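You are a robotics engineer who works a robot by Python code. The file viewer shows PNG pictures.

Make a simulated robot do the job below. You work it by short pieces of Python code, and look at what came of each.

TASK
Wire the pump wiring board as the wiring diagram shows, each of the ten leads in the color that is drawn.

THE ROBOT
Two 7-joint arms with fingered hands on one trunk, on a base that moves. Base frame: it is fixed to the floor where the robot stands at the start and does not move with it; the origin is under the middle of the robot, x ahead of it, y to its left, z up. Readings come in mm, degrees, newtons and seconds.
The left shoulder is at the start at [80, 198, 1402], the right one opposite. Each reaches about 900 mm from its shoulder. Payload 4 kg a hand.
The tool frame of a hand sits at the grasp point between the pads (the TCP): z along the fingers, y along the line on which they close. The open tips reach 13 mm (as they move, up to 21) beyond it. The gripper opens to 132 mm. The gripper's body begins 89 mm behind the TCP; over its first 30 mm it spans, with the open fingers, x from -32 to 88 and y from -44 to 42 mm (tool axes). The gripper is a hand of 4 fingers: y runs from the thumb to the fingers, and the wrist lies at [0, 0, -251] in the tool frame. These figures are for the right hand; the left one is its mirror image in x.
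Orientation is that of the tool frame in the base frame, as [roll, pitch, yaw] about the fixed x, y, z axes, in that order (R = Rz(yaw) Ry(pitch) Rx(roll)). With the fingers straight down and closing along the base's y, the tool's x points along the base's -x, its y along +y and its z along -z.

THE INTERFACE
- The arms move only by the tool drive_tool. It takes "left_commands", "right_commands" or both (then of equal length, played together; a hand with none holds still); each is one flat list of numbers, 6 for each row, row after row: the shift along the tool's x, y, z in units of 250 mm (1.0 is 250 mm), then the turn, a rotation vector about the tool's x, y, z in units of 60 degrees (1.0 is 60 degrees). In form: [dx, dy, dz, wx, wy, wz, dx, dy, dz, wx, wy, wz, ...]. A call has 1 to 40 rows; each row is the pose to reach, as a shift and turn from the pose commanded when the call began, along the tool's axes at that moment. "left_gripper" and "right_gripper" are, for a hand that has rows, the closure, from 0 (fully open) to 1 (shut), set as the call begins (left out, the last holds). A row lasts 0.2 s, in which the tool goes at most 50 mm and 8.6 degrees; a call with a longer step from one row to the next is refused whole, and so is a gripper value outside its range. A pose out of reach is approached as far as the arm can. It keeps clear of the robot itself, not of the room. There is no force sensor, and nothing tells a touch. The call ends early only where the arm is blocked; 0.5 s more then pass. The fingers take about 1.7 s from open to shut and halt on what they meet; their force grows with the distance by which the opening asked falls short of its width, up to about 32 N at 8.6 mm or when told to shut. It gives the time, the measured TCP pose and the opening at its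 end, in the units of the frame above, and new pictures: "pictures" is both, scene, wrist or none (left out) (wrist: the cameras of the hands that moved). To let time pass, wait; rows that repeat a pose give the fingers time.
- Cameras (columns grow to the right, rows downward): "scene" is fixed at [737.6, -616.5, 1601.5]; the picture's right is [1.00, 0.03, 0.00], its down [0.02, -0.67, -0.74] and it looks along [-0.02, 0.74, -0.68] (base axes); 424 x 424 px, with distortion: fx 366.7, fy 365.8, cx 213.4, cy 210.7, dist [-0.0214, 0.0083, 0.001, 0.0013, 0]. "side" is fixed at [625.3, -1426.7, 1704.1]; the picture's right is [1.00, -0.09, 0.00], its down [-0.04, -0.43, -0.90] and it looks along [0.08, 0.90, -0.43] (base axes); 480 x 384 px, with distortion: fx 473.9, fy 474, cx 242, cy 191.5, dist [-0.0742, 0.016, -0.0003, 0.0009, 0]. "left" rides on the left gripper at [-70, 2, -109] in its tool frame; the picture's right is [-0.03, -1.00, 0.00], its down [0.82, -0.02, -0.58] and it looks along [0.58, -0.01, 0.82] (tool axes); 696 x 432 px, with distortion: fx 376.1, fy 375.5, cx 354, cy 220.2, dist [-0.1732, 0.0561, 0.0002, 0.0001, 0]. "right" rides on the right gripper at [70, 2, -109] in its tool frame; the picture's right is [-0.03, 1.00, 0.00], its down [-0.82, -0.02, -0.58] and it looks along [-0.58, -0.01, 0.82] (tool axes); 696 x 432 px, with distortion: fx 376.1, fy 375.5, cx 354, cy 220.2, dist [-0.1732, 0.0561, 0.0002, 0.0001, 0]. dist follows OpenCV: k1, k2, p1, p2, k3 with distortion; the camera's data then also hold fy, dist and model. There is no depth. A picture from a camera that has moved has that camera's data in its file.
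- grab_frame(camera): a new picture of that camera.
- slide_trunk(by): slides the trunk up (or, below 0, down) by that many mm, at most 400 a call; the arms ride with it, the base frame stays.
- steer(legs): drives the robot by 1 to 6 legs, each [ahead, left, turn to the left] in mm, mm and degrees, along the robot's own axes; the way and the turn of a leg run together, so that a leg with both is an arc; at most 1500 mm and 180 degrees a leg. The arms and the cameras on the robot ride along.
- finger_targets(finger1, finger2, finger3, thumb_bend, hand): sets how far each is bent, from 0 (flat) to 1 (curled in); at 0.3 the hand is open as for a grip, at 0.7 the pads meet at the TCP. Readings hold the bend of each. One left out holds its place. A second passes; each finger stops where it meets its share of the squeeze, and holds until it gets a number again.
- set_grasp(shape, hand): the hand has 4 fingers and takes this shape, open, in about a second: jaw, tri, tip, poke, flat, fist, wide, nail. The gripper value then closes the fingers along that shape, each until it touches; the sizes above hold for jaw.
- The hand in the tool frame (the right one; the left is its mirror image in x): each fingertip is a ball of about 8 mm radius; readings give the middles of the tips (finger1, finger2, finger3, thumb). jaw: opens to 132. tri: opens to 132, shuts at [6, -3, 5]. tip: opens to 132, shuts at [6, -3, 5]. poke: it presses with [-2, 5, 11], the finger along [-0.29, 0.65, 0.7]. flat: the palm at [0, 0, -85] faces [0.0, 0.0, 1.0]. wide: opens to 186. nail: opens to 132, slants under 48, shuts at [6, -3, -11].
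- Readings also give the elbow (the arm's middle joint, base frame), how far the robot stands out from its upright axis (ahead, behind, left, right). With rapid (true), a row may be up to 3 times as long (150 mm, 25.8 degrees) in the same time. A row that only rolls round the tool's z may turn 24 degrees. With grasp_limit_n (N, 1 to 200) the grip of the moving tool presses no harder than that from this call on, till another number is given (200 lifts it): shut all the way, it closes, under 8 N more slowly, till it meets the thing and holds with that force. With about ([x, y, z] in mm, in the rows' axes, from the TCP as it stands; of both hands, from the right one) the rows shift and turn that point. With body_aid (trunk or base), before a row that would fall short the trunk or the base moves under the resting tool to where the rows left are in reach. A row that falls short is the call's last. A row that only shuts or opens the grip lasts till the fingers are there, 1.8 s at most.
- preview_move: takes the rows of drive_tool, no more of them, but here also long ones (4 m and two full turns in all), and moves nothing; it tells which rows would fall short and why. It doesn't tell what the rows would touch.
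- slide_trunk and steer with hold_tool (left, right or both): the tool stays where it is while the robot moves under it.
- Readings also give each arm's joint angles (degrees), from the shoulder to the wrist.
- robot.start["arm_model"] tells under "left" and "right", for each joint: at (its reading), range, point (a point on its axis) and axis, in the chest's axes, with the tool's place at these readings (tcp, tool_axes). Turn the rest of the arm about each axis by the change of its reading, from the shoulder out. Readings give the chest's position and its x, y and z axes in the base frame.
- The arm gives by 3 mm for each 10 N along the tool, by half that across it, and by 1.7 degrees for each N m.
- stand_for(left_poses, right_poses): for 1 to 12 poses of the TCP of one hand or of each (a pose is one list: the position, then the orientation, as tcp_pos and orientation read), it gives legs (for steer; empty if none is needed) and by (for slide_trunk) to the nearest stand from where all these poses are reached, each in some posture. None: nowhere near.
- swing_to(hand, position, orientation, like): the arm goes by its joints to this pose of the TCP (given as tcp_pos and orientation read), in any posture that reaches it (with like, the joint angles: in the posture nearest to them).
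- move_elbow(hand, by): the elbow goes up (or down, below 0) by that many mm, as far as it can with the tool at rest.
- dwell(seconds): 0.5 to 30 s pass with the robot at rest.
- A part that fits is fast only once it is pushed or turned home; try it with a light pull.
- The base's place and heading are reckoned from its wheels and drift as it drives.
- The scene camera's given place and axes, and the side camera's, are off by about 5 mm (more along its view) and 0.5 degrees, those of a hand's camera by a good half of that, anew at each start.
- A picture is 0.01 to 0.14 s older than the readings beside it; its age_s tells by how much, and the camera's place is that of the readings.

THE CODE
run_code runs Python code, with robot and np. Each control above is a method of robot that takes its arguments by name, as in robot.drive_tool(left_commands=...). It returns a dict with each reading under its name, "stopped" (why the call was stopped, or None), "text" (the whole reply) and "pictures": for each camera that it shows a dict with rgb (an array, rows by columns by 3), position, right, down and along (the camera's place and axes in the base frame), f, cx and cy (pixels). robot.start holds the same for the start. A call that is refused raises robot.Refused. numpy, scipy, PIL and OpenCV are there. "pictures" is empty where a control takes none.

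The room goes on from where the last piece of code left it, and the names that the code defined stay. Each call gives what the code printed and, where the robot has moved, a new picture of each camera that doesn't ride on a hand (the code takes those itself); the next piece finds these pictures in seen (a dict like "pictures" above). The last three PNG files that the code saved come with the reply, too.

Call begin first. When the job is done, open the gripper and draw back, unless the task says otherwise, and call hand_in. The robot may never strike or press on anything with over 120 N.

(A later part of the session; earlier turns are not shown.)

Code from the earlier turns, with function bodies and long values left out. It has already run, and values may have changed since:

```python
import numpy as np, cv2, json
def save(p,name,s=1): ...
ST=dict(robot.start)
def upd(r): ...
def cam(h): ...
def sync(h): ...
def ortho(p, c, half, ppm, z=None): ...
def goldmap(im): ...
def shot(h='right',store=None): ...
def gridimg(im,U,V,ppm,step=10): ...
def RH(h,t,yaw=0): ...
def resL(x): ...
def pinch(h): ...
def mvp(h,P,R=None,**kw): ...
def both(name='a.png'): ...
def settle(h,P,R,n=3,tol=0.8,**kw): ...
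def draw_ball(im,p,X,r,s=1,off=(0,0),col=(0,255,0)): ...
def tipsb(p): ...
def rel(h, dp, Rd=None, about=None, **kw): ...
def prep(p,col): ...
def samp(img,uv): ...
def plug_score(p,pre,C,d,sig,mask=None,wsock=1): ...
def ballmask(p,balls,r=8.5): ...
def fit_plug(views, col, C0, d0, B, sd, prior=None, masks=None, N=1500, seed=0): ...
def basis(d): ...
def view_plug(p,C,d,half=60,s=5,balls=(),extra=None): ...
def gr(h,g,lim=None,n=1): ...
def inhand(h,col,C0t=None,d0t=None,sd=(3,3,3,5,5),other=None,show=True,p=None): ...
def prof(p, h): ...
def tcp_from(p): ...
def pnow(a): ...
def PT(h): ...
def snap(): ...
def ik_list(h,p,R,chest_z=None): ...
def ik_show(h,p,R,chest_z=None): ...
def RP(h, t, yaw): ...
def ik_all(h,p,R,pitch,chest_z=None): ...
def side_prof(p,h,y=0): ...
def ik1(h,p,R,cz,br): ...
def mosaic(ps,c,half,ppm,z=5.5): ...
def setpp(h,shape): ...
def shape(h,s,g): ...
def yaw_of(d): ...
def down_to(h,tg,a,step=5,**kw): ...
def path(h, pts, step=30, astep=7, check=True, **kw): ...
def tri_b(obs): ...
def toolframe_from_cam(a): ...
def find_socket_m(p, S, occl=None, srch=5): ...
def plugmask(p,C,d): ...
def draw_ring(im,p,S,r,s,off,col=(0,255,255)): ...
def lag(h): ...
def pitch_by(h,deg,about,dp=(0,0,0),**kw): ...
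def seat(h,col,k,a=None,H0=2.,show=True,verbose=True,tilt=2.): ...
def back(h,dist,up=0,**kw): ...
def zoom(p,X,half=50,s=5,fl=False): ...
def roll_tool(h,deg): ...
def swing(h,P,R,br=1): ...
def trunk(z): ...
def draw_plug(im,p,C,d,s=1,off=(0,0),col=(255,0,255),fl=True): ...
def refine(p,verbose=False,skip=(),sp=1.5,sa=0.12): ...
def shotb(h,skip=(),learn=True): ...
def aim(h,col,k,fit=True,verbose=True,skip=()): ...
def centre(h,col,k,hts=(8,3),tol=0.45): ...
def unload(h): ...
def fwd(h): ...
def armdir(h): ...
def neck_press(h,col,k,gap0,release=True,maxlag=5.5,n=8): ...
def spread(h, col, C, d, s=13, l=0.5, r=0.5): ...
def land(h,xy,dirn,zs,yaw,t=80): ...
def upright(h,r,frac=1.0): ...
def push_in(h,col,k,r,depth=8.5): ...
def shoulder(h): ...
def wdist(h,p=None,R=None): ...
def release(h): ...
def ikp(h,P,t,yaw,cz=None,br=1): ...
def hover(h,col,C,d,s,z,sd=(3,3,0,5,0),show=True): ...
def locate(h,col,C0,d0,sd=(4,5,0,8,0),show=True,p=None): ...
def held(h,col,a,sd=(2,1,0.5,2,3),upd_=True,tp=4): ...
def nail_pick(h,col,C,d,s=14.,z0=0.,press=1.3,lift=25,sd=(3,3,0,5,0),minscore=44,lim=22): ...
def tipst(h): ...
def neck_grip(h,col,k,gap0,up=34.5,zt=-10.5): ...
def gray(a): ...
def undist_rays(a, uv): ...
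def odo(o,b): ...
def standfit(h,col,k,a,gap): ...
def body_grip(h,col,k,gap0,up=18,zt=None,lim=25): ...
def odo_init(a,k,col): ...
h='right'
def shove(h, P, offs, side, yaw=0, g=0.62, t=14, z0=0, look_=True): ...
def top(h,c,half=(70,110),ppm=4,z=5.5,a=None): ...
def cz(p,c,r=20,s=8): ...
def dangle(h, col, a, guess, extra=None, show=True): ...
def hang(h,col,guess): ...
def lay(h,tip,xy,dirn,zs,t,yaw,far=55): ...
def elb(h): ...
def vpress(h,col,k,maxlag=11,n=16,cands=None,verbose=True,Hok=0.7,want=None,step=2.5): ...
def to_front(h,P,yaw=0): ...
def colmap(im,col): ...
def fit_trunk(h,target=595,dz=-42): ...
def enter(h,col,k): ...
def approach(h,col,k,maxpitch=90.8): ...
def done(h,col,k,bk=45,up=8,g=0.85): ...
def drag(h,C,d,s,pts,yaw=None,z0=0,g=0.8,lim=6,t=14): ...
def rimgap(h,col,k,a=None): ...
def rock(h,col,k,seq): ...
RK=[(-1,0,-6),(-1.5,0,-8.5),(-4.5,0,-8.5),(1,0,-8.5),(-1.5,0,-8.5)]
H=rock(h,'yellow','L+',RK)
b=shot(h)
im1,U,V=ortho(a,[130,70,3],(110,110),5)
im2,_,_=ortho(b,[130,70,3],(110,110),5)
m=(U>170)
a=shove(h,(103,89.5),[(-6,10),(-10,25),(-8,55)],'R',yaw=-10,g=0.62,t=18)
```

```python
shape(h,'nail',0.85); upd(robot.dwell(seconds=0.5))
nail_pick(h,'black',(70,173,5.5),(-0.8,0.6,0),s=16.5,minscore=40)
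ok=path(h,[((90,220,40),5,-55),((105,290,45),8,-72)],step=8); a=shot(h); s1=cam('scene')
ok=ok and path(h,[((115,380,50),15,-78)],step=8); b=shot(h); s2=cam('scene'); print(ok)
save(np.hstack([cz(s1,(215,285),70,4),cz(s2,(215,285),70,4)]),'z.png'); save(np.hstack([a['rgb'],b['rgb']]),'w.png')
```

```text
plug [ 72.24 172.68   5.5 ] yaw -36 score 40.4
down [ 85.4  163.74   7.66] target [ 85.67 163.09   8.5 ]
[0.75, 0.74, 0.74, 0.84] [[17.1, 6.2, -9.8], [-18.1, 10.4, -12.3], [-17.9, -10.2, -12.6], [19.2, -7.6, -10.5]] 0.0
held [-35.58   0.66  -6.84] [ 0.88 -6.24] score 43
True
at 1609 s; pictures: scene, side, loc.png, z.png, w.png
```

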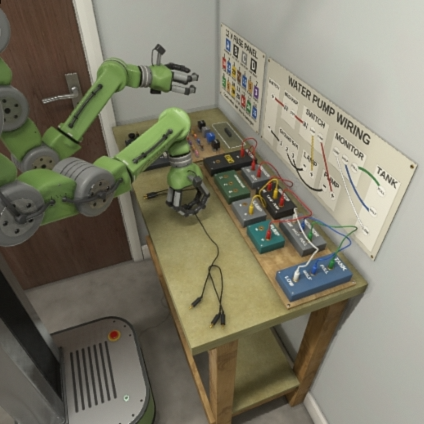

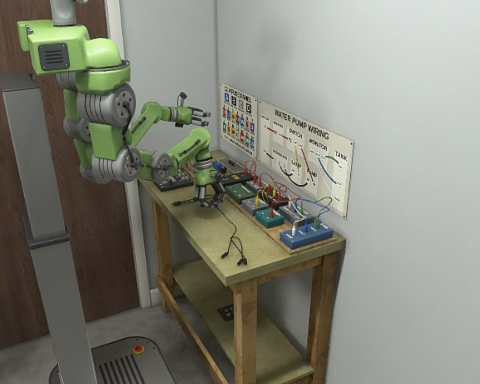

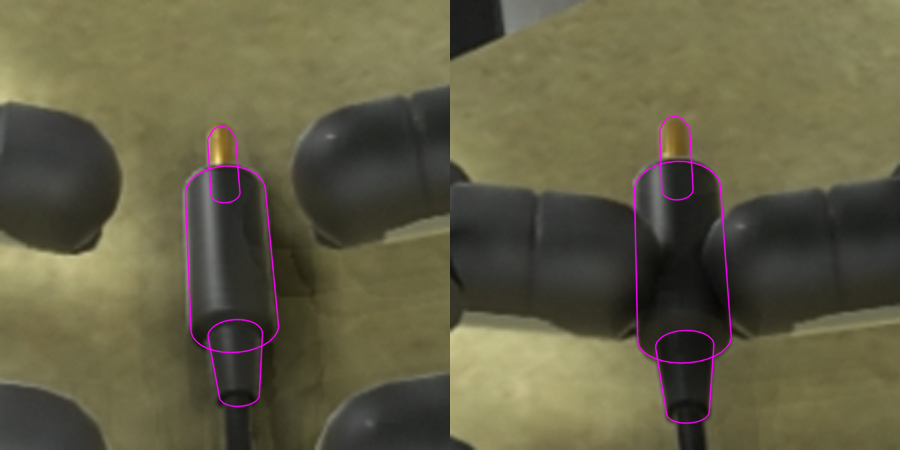

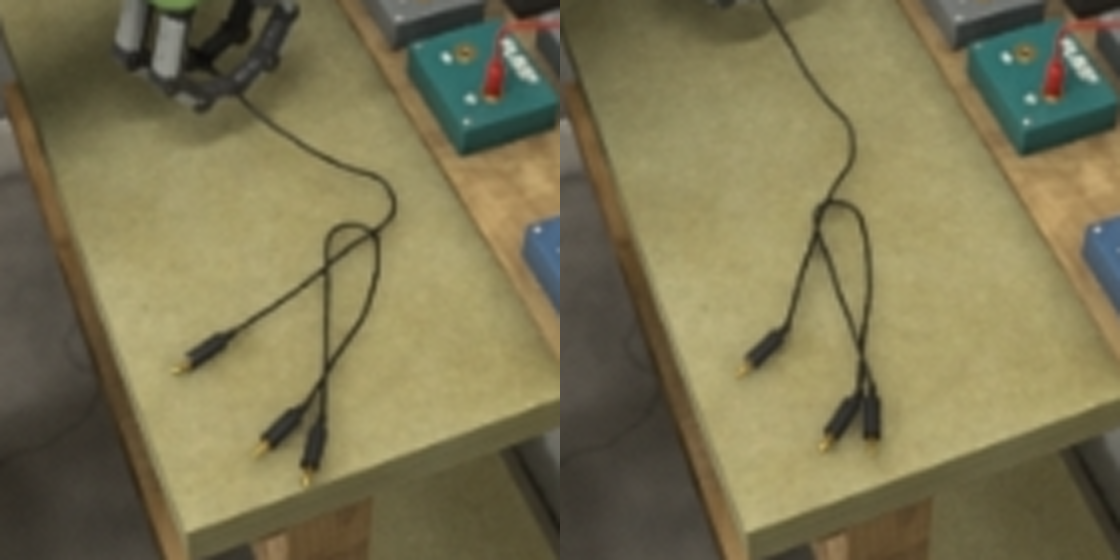

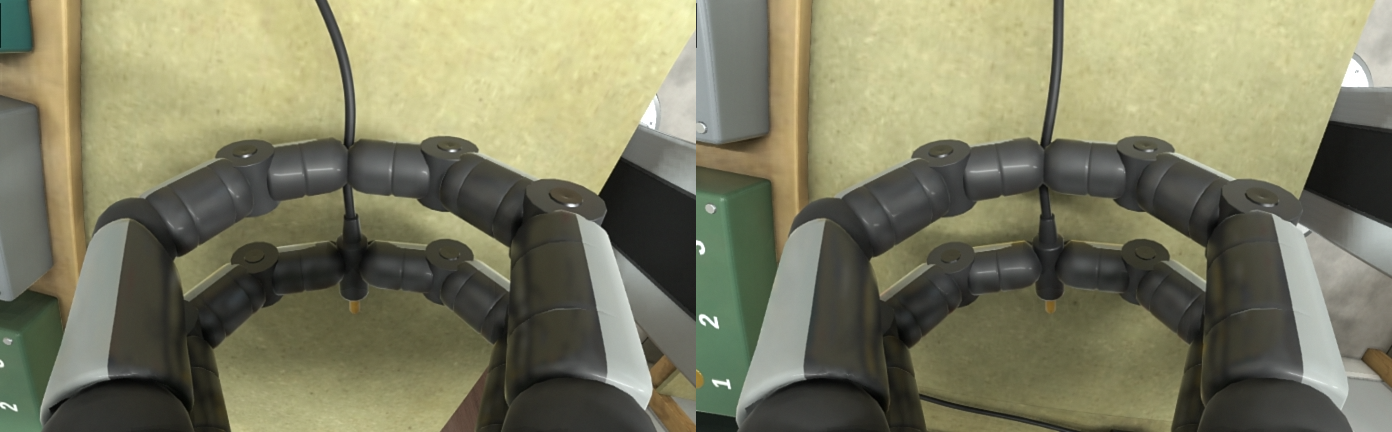

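```python
ok=path(h,[((125,460,95),20,-65),((135,490,160),30,-45)],step=8); s1=cam('scene')
ok=ok and path(h,[((140,470,260),55,-25)],step=8); s2=cam('scene')
ok=ok and path(h,[((150,440,345),78,-18)],step=8); upd(robot.dwell(seconds=1)); c=shot(h); print(ok,ST['right_joint angles'])
save(np.hstack([cz(s1,(210,260),80,3.5),cz(s2,(210,260),80,3.5)]),'z.png'); save(c['rgb'],'w.png',1.2)
```

```text
NOREACH right hand would fall short: row 1, 2, 3, 4, 5, 6, 7, 8, 9, 10, 11, 12, 13 (row 1: the arm would meet the other arm; short by 8.0 mm and 2.0 degrees; another posture of the arm reaches the last pose; with body_aid the robot looks for a place from which the rows are in reach)
False [-53.3, 32.6, 17.4, 59.7, 91.5, 143.7, -59.9]
at 1616 s; pictures: scene, side, z.png, w.png
```

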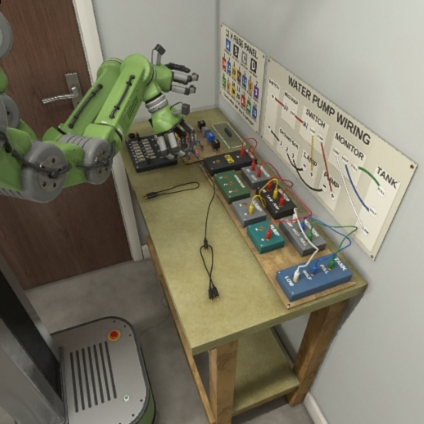

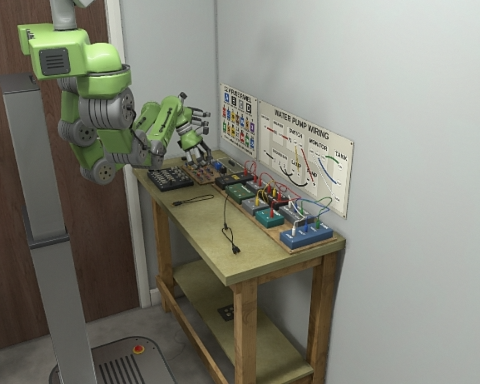

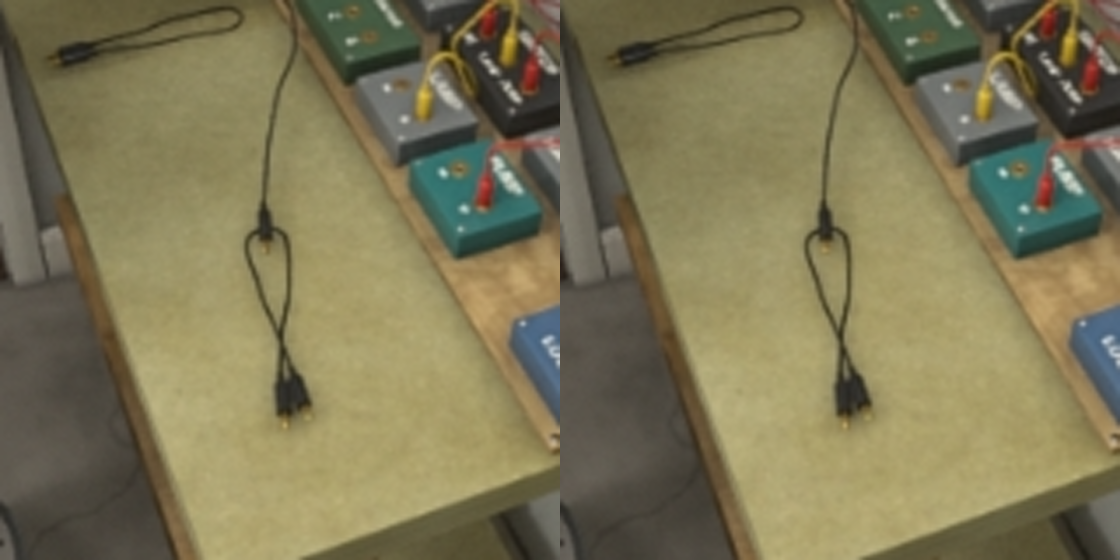

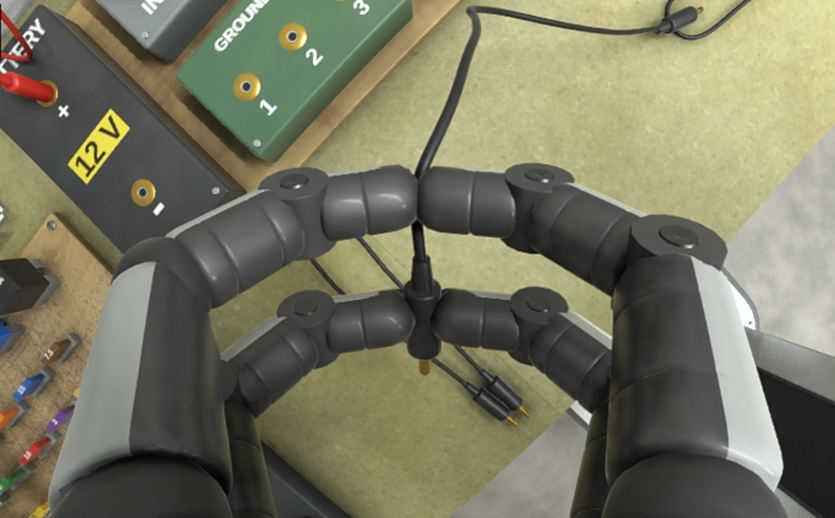

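```python
ok=path('left',[((215,770,300),75,22)],step=20); print(ok,pinch('left'))
ok=path(h,[((135,440,230),45,-30),((135,380,300),65,-22)],step=8); s1=cam('scene')
ok=ok and path(h,[((140,370,350),78,-18)],step=8); upd(robot.dwell(seconds=1)); c=shot(h); s2=cam('scene'); print(ok,ST['right_joint angles'])
save(np.hstack([cz(s1,(210,240),80,3.5),cz(s2,(210,240),80,3.5)]),'z.png'); save(c['rgb'],'w.png',1.2)
```

```text
True [215.93 769.78 300.19]
True [-59.2, -4.2, 36.1, 99.5, 74.2, 106.3, -76.9]
at 1626 s; pictures: scene, side, z.png, w.png
```

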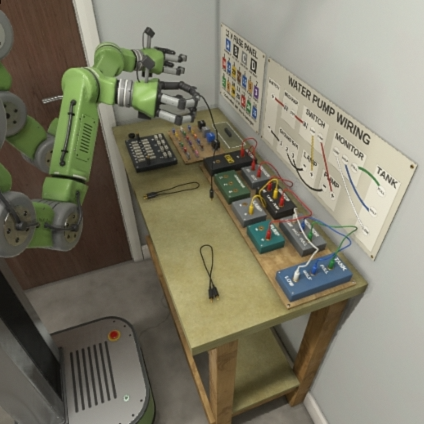

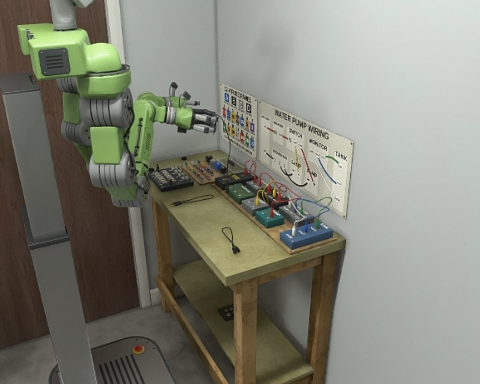

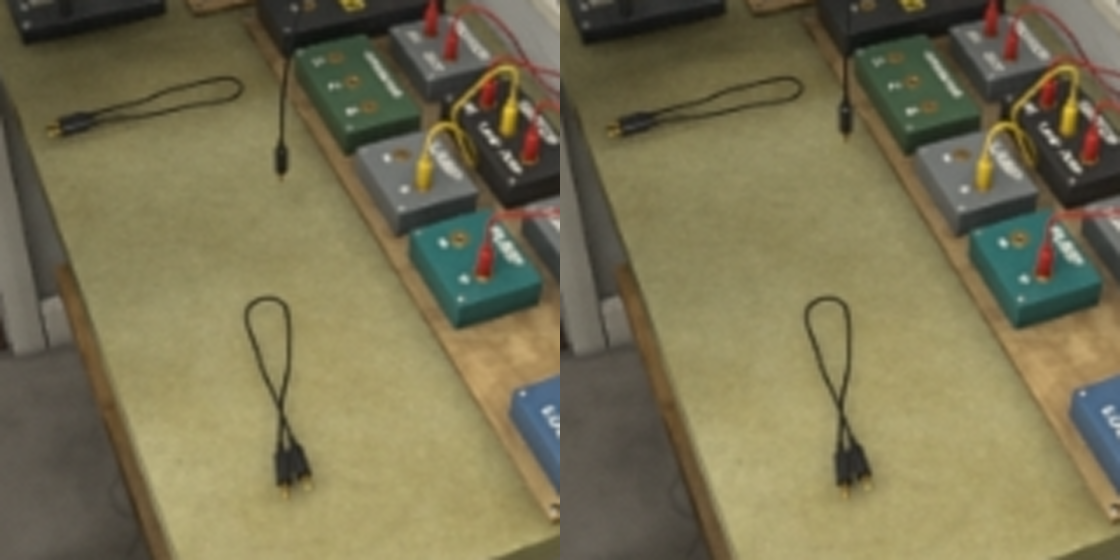

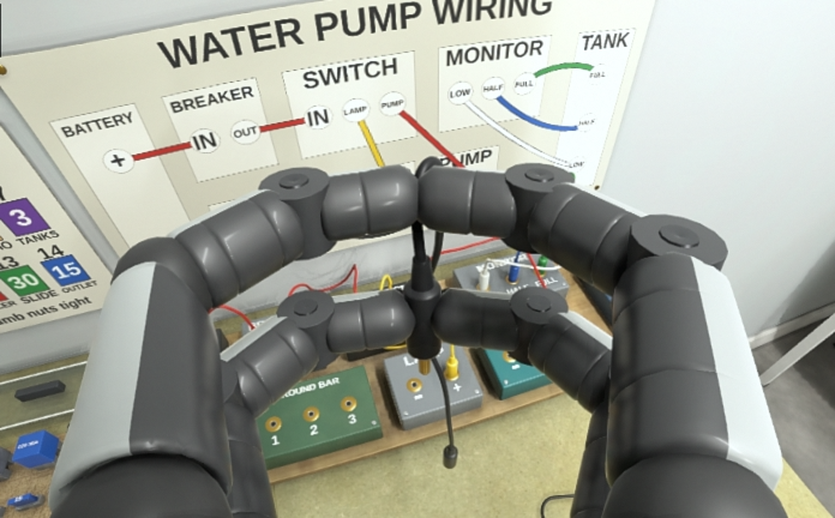

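```python
a=shot(h); C,d,s,Ct,dt=held(h,'black',a); print(Ct,np.degrees(dt[1:]),s,pinch(h))
ok=path(h,[((100,440,300),80,-15)],step=15); upd(robot.dwell(seconds=2))
print(ok,ST['right_joint angles'])
ok=ok and path(h,[((100,440,250),80,-15),((120,432,225),80,-15),((160,415,185),83,-15)],step=7); a=shot(h); s1=cam('scene')
ok=ok and path(h,[((205,385,140),88,-18),((235,356,108),90,-18)],step=8); b=shot(h)
ok=ok and path(h,[((264,344,98),90,-18)],step=8); fit_trunk(h,dz=-40); c=shot(h); print(ok)
save(np.vstack([np.hstack([a['rgb'],b['rgb']]),np.hstack([c['rgb'],cv2.resize(s1['rgb'][130:280,100:342],(696,432),interpolation=cv2.INTER_CUBIC)])]),'w.png')
```

```text
[-35.28   0.43  -6.64] [-0.28 -5.69] 52.276233630523265 [140.5  368.65 349.26]
True [-69.7, -0.3, 30.3, 90.2, 66.3, 109.6, -65.8]
chest 1352.4 wd 569 [-44.1, 10.9, 7.4, 65.1, 65.9, 72.6, -12.4] [-182.95  212.91  183.5 ]
True
at 1640 s; pictures: scene, side, w.png
```

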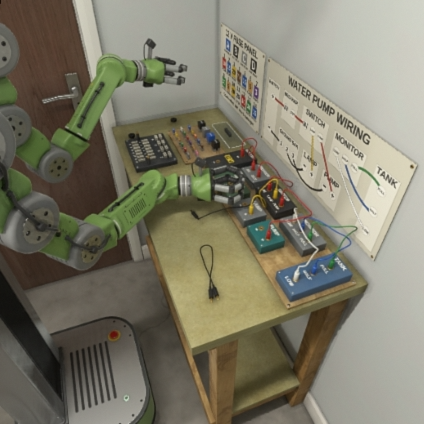

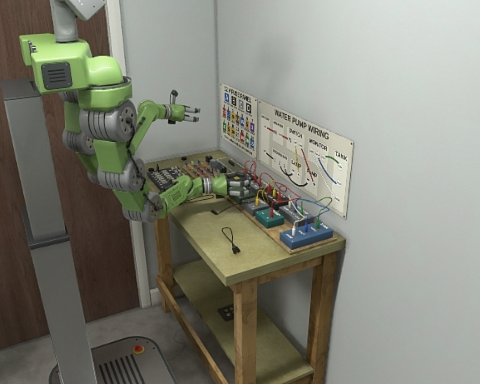

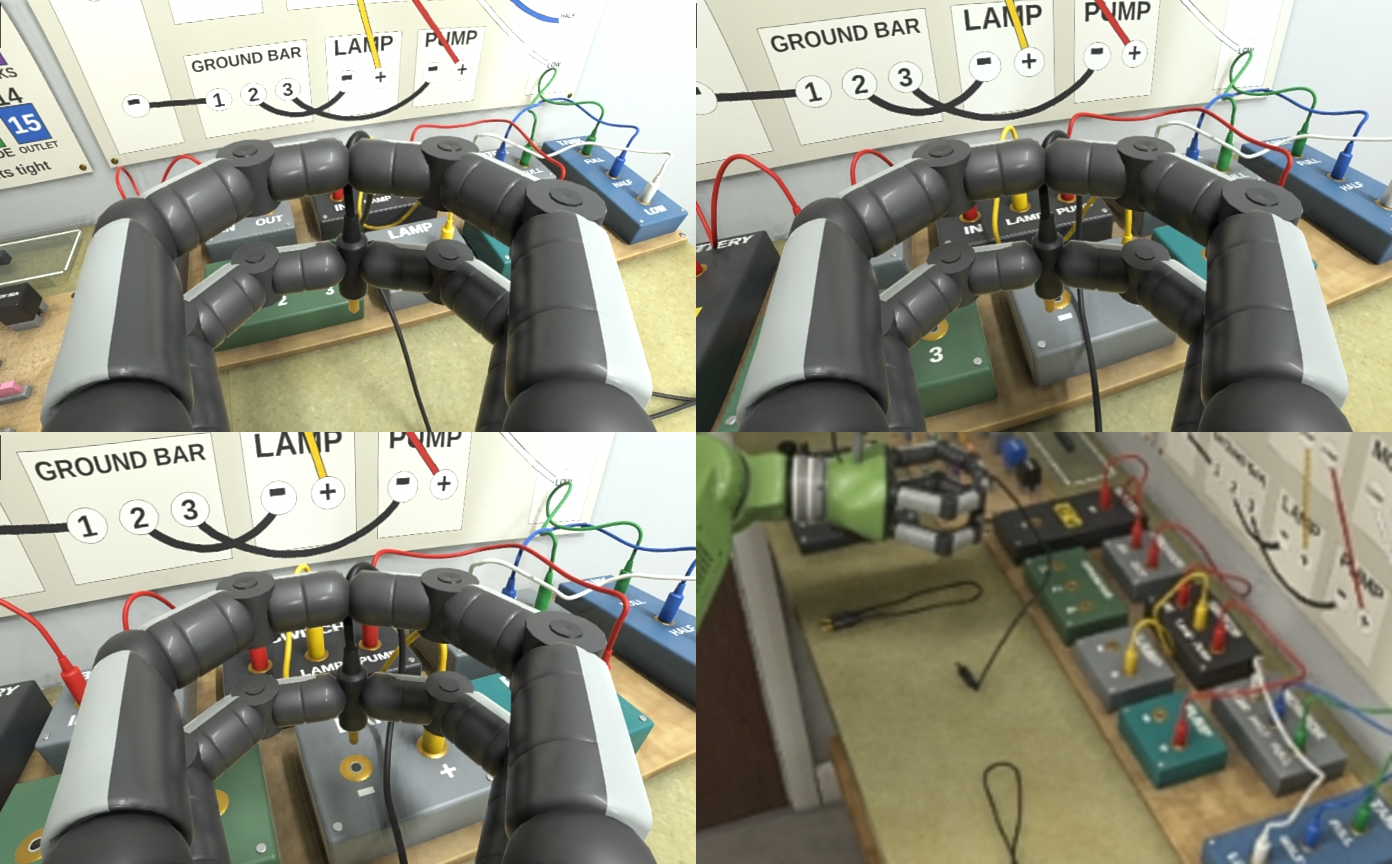

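```python
upd(robot.move_elbow(hand=h,by=30.)); sync(h)
r=approach(h,'black','L-',maxpitch=90.3); print(ST['right_joint angles'])
```

```text
Ct [-35.34   0.28  -6.47] tilt [-4.73  1.17] sc 48 | n 1 [0.75 0.5  0.43] off [ 0.65 -0.82] err 0.012 | tip-sock [-0.59  0.41 21.67]
Ct [-35.34   0.28  -6.47] tilt [-4.72  1.19] sc 0 | n 1 [0.75 0.5  0.43] off [ 0.89 -0.54] err 0.013 | tip-sock [0.22 0.06 5.19]
elbow [-168.07  226.47  212.2 ] wd 594 pitch 90.3
[-42.7, 10.0, 18.4, 45.6, 60.4, 72.3, -1.3]
at 1644 s; pictures: scene, side, w.png, aim.png
```

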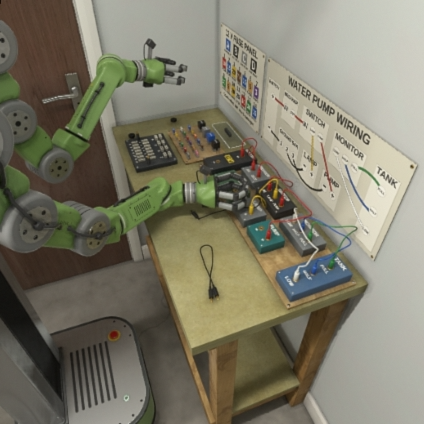

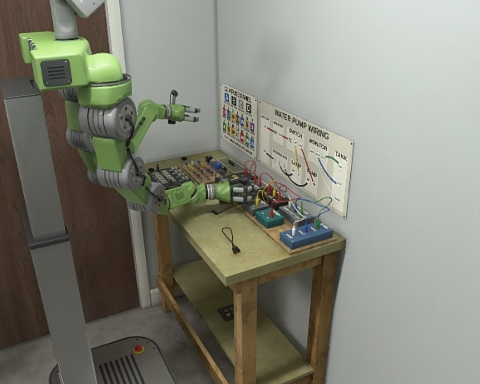

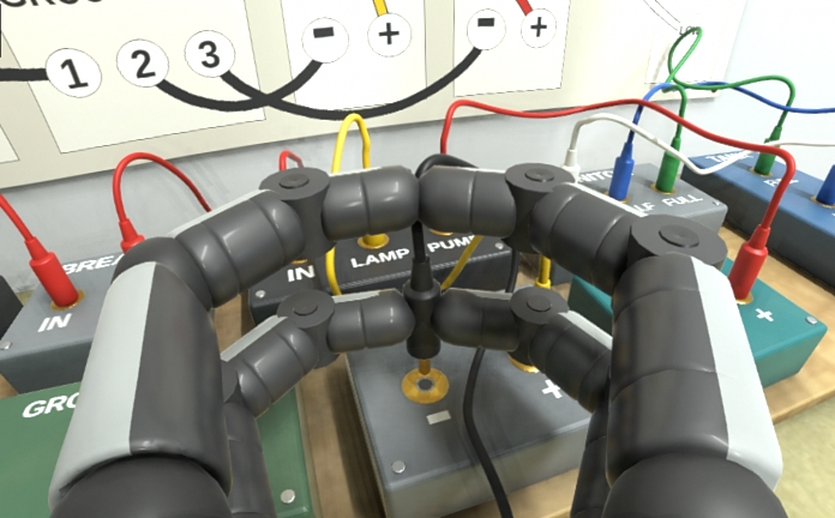

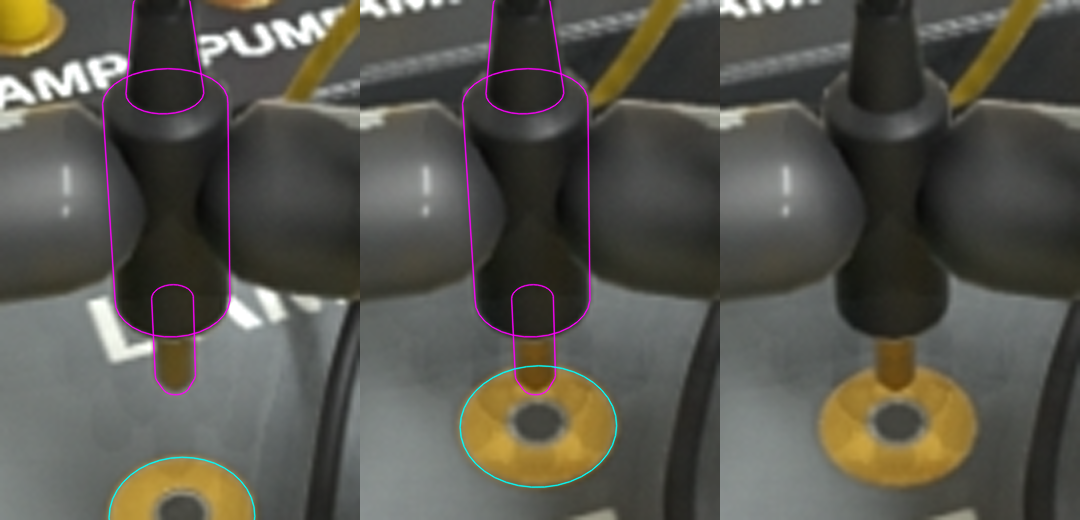

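```python
H=enter(h,'black','L-')
if H<11.5: H=vpress(h,'black','L-',Hok=1.0,g0=8.5)
```

```text
Ct [-35.34   0.28  -6.47] tilt [-4.71  1.17] sc 0 | n 1 [0.75 0.5  0.43] off [ 1.42 -0.38] err 0.012 | tip-sock [0.33 0.54 3.21]
lag [1.81 0.85 2.55] tip-sock [-0.09  0.07 -1.6 ] [ 0.01 -0.17 -4.67] H 8.4
after entry [ 0.01 -0.17 -4.67]
stand gap 8.7 lean [ 0.77 -0.32] sc 43 H0 8.4
down/load: 2.0/0.5(-0.1,0.1)H6.2 3.1/1.9(-0.7,0.2)H5.0 4.2/3.3(-0.9,0.4)H3.6 7.3/2.7(-0.4,0.5)H2.4 9.9/2.6(-0.2,0.3)H1.1 9.9/5.1(-0.5,0.5)H0.7 10.4/7.1(-0.1,0.3)H1.0 10.4/8.0(-0.2,0.4)H0.8 (32, 3)
at 1654 s; pictures: scene, side, push.png, w.png, press.png
```

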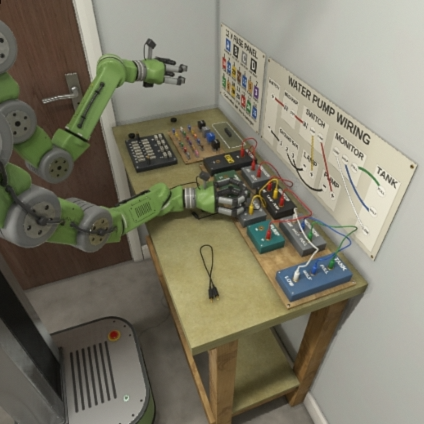

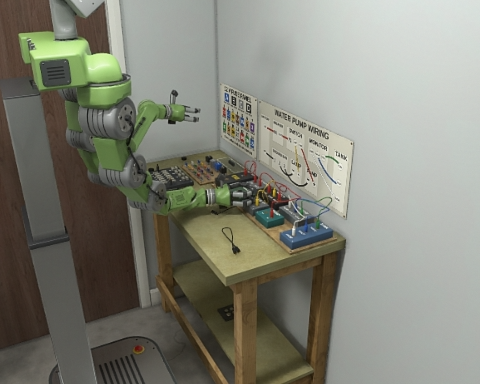

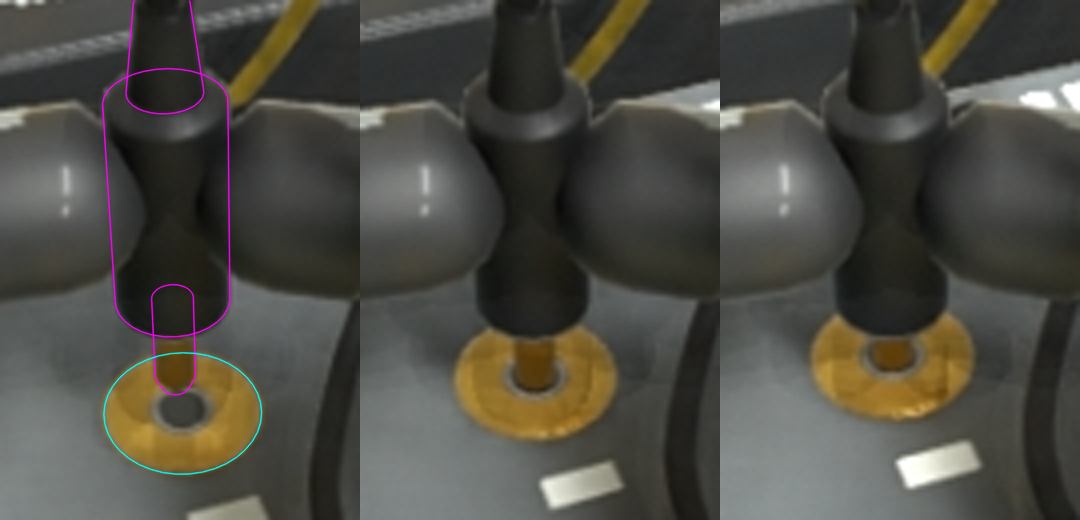

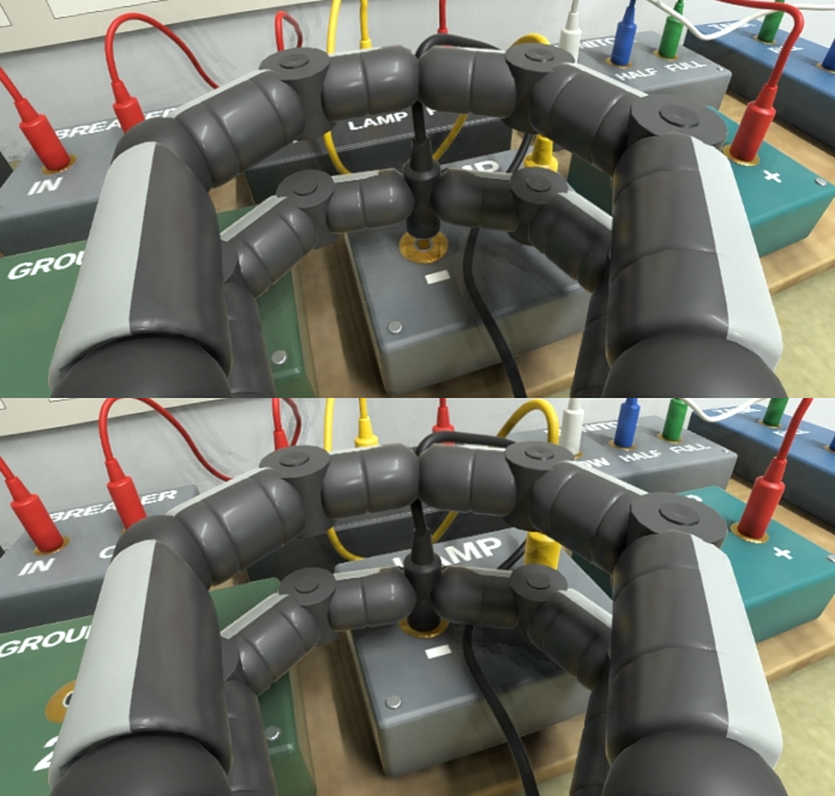

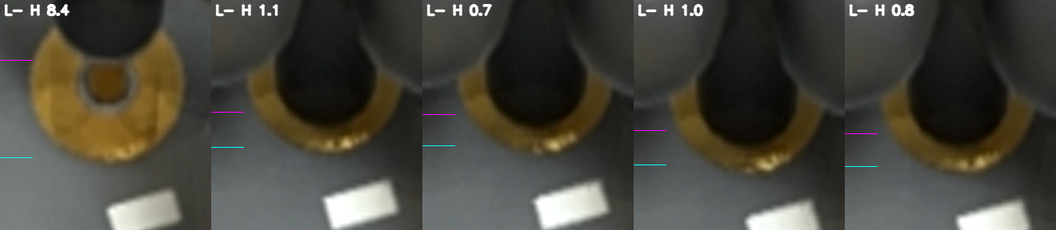

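```python
a=done(h,'black','L-',bk=40,up=15,g=0.85)
to_front(h,(170,390,120)); gr(h,0.3); upd(robot.dwell(seconds=0.8)); a=top(h,(170,390),(90,120),5)
```

```text
L- after release H 0.7, from afar 1.1
True [-32.1, 7.1, 58.9, 35.4, 137.2, 116.3, -97.8] 1388.5
at 1665 s; pictures: scene, side, g.png, top.png
```

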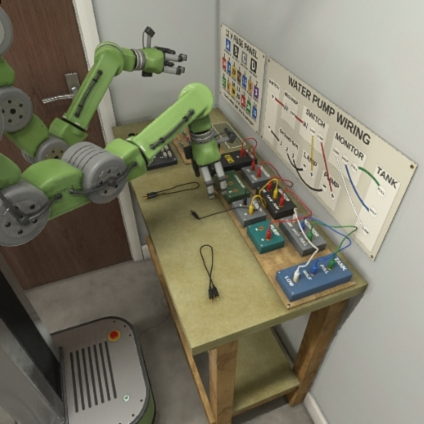

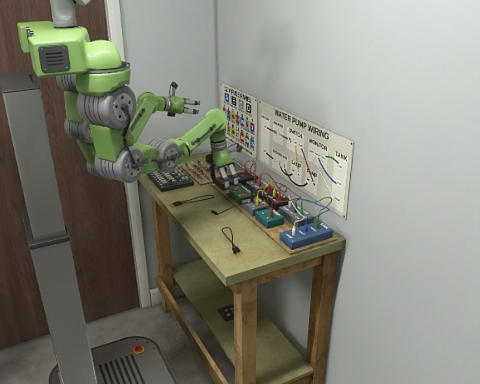

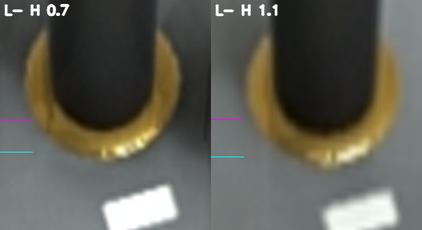

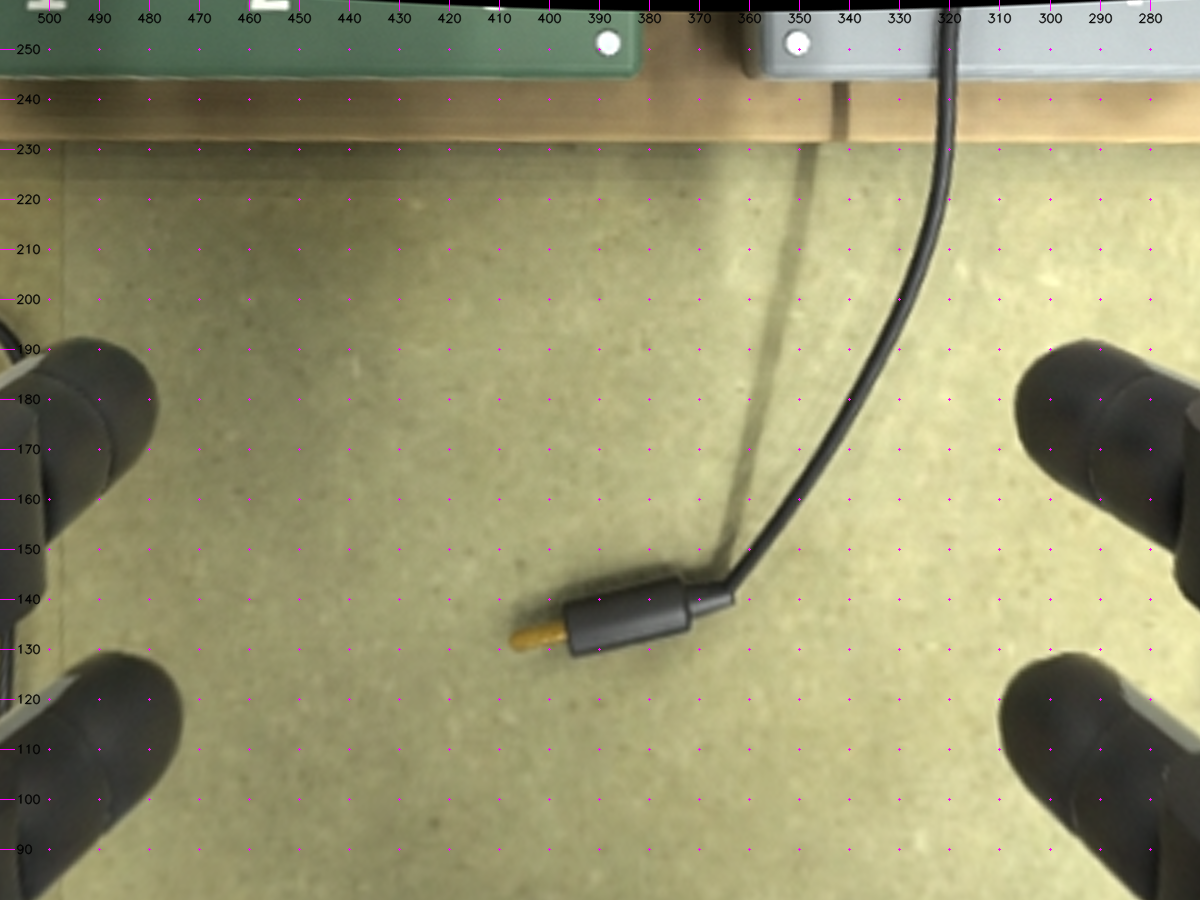

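```python
a=drag(h,(134,396),(-0.2,0.98),11,[(128,378,-50),(122,370,-22)],g=0.86,t=20)
C,d,_=locate(h,'black',(112,374,5.5),(-0.93,0.37,0),sd=(6,6,0,15,0),p=a); top(h,(140,370),(70,110),4,5.5,a);
```

```text
plug [109.19 375.88   5.5 ] yaw -26 score 42.2
at 1681 s; pictures: scene, side, drag.png, loc.png, top.png
```

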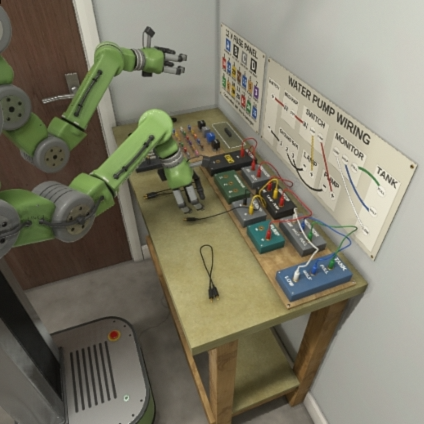

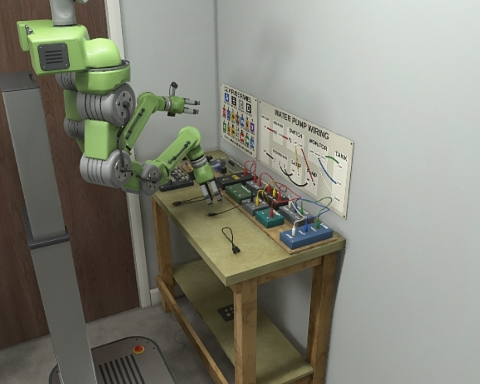

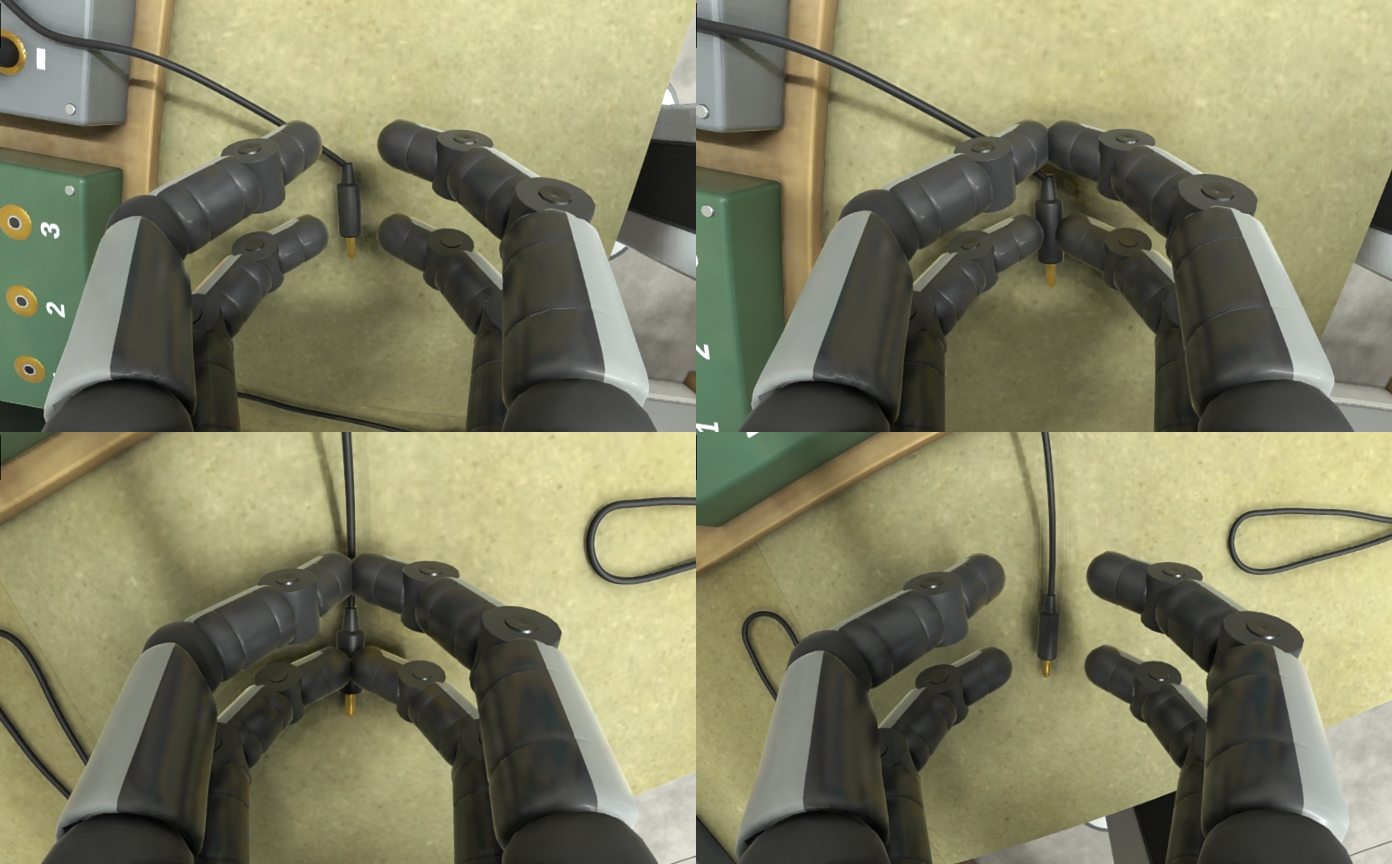

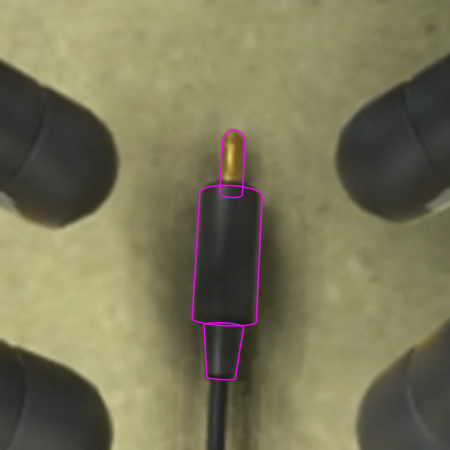

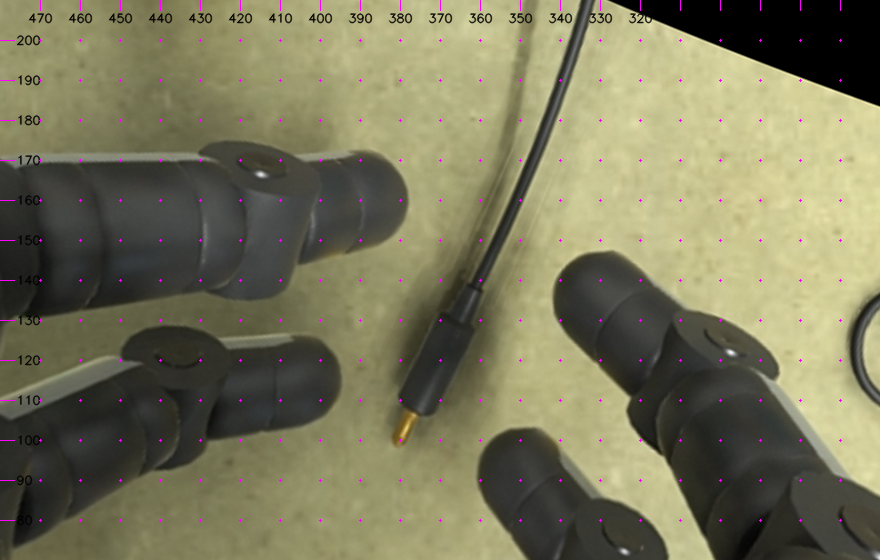

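```python
shape(h,'nail',0.85); upd(robot.dwell(seconds=0.5))
nail_pick(h,'black',C,d,s=16.5,minscore=37)
ok=path(h,[((160,360,100),15,-20),((200,360,170),50,-15),((225,365,215),80,-10)],step=12); a=shot(h)
ok=ok and path(h,[((230,430,175),88,0),((240,443,125),90,6),((263,445,98),90,8)],step=10); fit_trunk(h,dz=-40)
r=aim(h,'black','G2'); save(np.vstack([a['rgb'],r['a']['rgb']]),'w.png',1.3)
```

```text
plug [109.92 375.16   5.5 ] yaw -26 score 33.2
Traceback (most recent call last):
  File "code215", line 2, in <module>
    nail_pick(h,'black',C,d,s=16.5,minscore=37)
    ~~~~~~~~~^^^^^^^^^^^^^^^^^^^^^^^^^^^^^^^^^^
  File "code105", line 11, in nail_pick
    if LS[0]<minscore: raise RuntimeError('plug not found well')
                       ^^^^^^^^^^^^^^^^^^^^^^^^^^^^^^^^^^^^^^^^^
RuntimeError: plug not found well
at 1687 s; pictures: scene, side, loc.png
```

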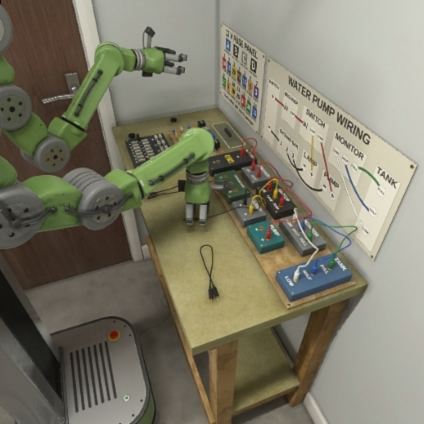

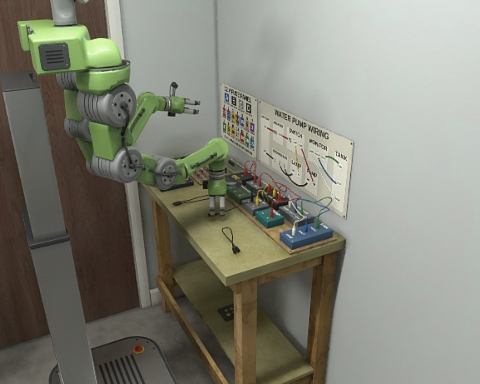

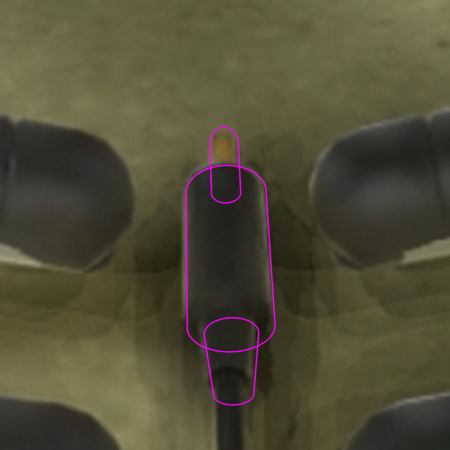

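```python
nail_pick(h,'black',(109.5,375.4,5.5),d,s=16,minscore=28,sd=(1.5,1.5,0,3,0))
ok=path(h,[((160,360,100),15,-20),((200,360,170),50,-15),((225,365,215),80,-10)],step=12); a=shot(h)
ok=ok and path(h,[((230,430,175),88,0),((240,443,125),90,6),((263,445,98),90,8)],step=10); fit_trunk(h,dz=-40)
r=aim(h,'black','G2'); save(np.vstack([a['rgb'],r['a']['rgb']]),'w.png',1.3); save(np.hstack([r['im'],r['raw']]),'aim.png')
```

```text
plug [108.73 374.81   5.5 ] yaw -26 score 34.5
down [125.18 367.96   8.47] target [123.14 367.86   8.5 ]
[0.76, 0.74, 0.74, 0.86] [[18.7, 5.7, -12.2], [-17.8, 9.9, -12.0], [-18.1, -9.9, -11.9], [17.8, -7.2, -12.0]] 1.9
held [-40.44   0.47  -6.57] [ 0.42 -4.19] score 40
chest 1361.2 wd 567 [-44.2, 2.8, 22.7, 53.9, 64.1, 43.1, 7.1] [-185.86  207.85  205.8 ]
Ct [-39.55   0.53  -7.06] tilt [-5.63 -1.02] sc 40 | n 3 [-1.07  1.17  0.53] off [ 0.04 -0.06] err 0.013 | tip-sock [-10.97  -0.16  23.37]
at 1703 s; pictures: scene, side, loc.png, w.png, aim.png
```

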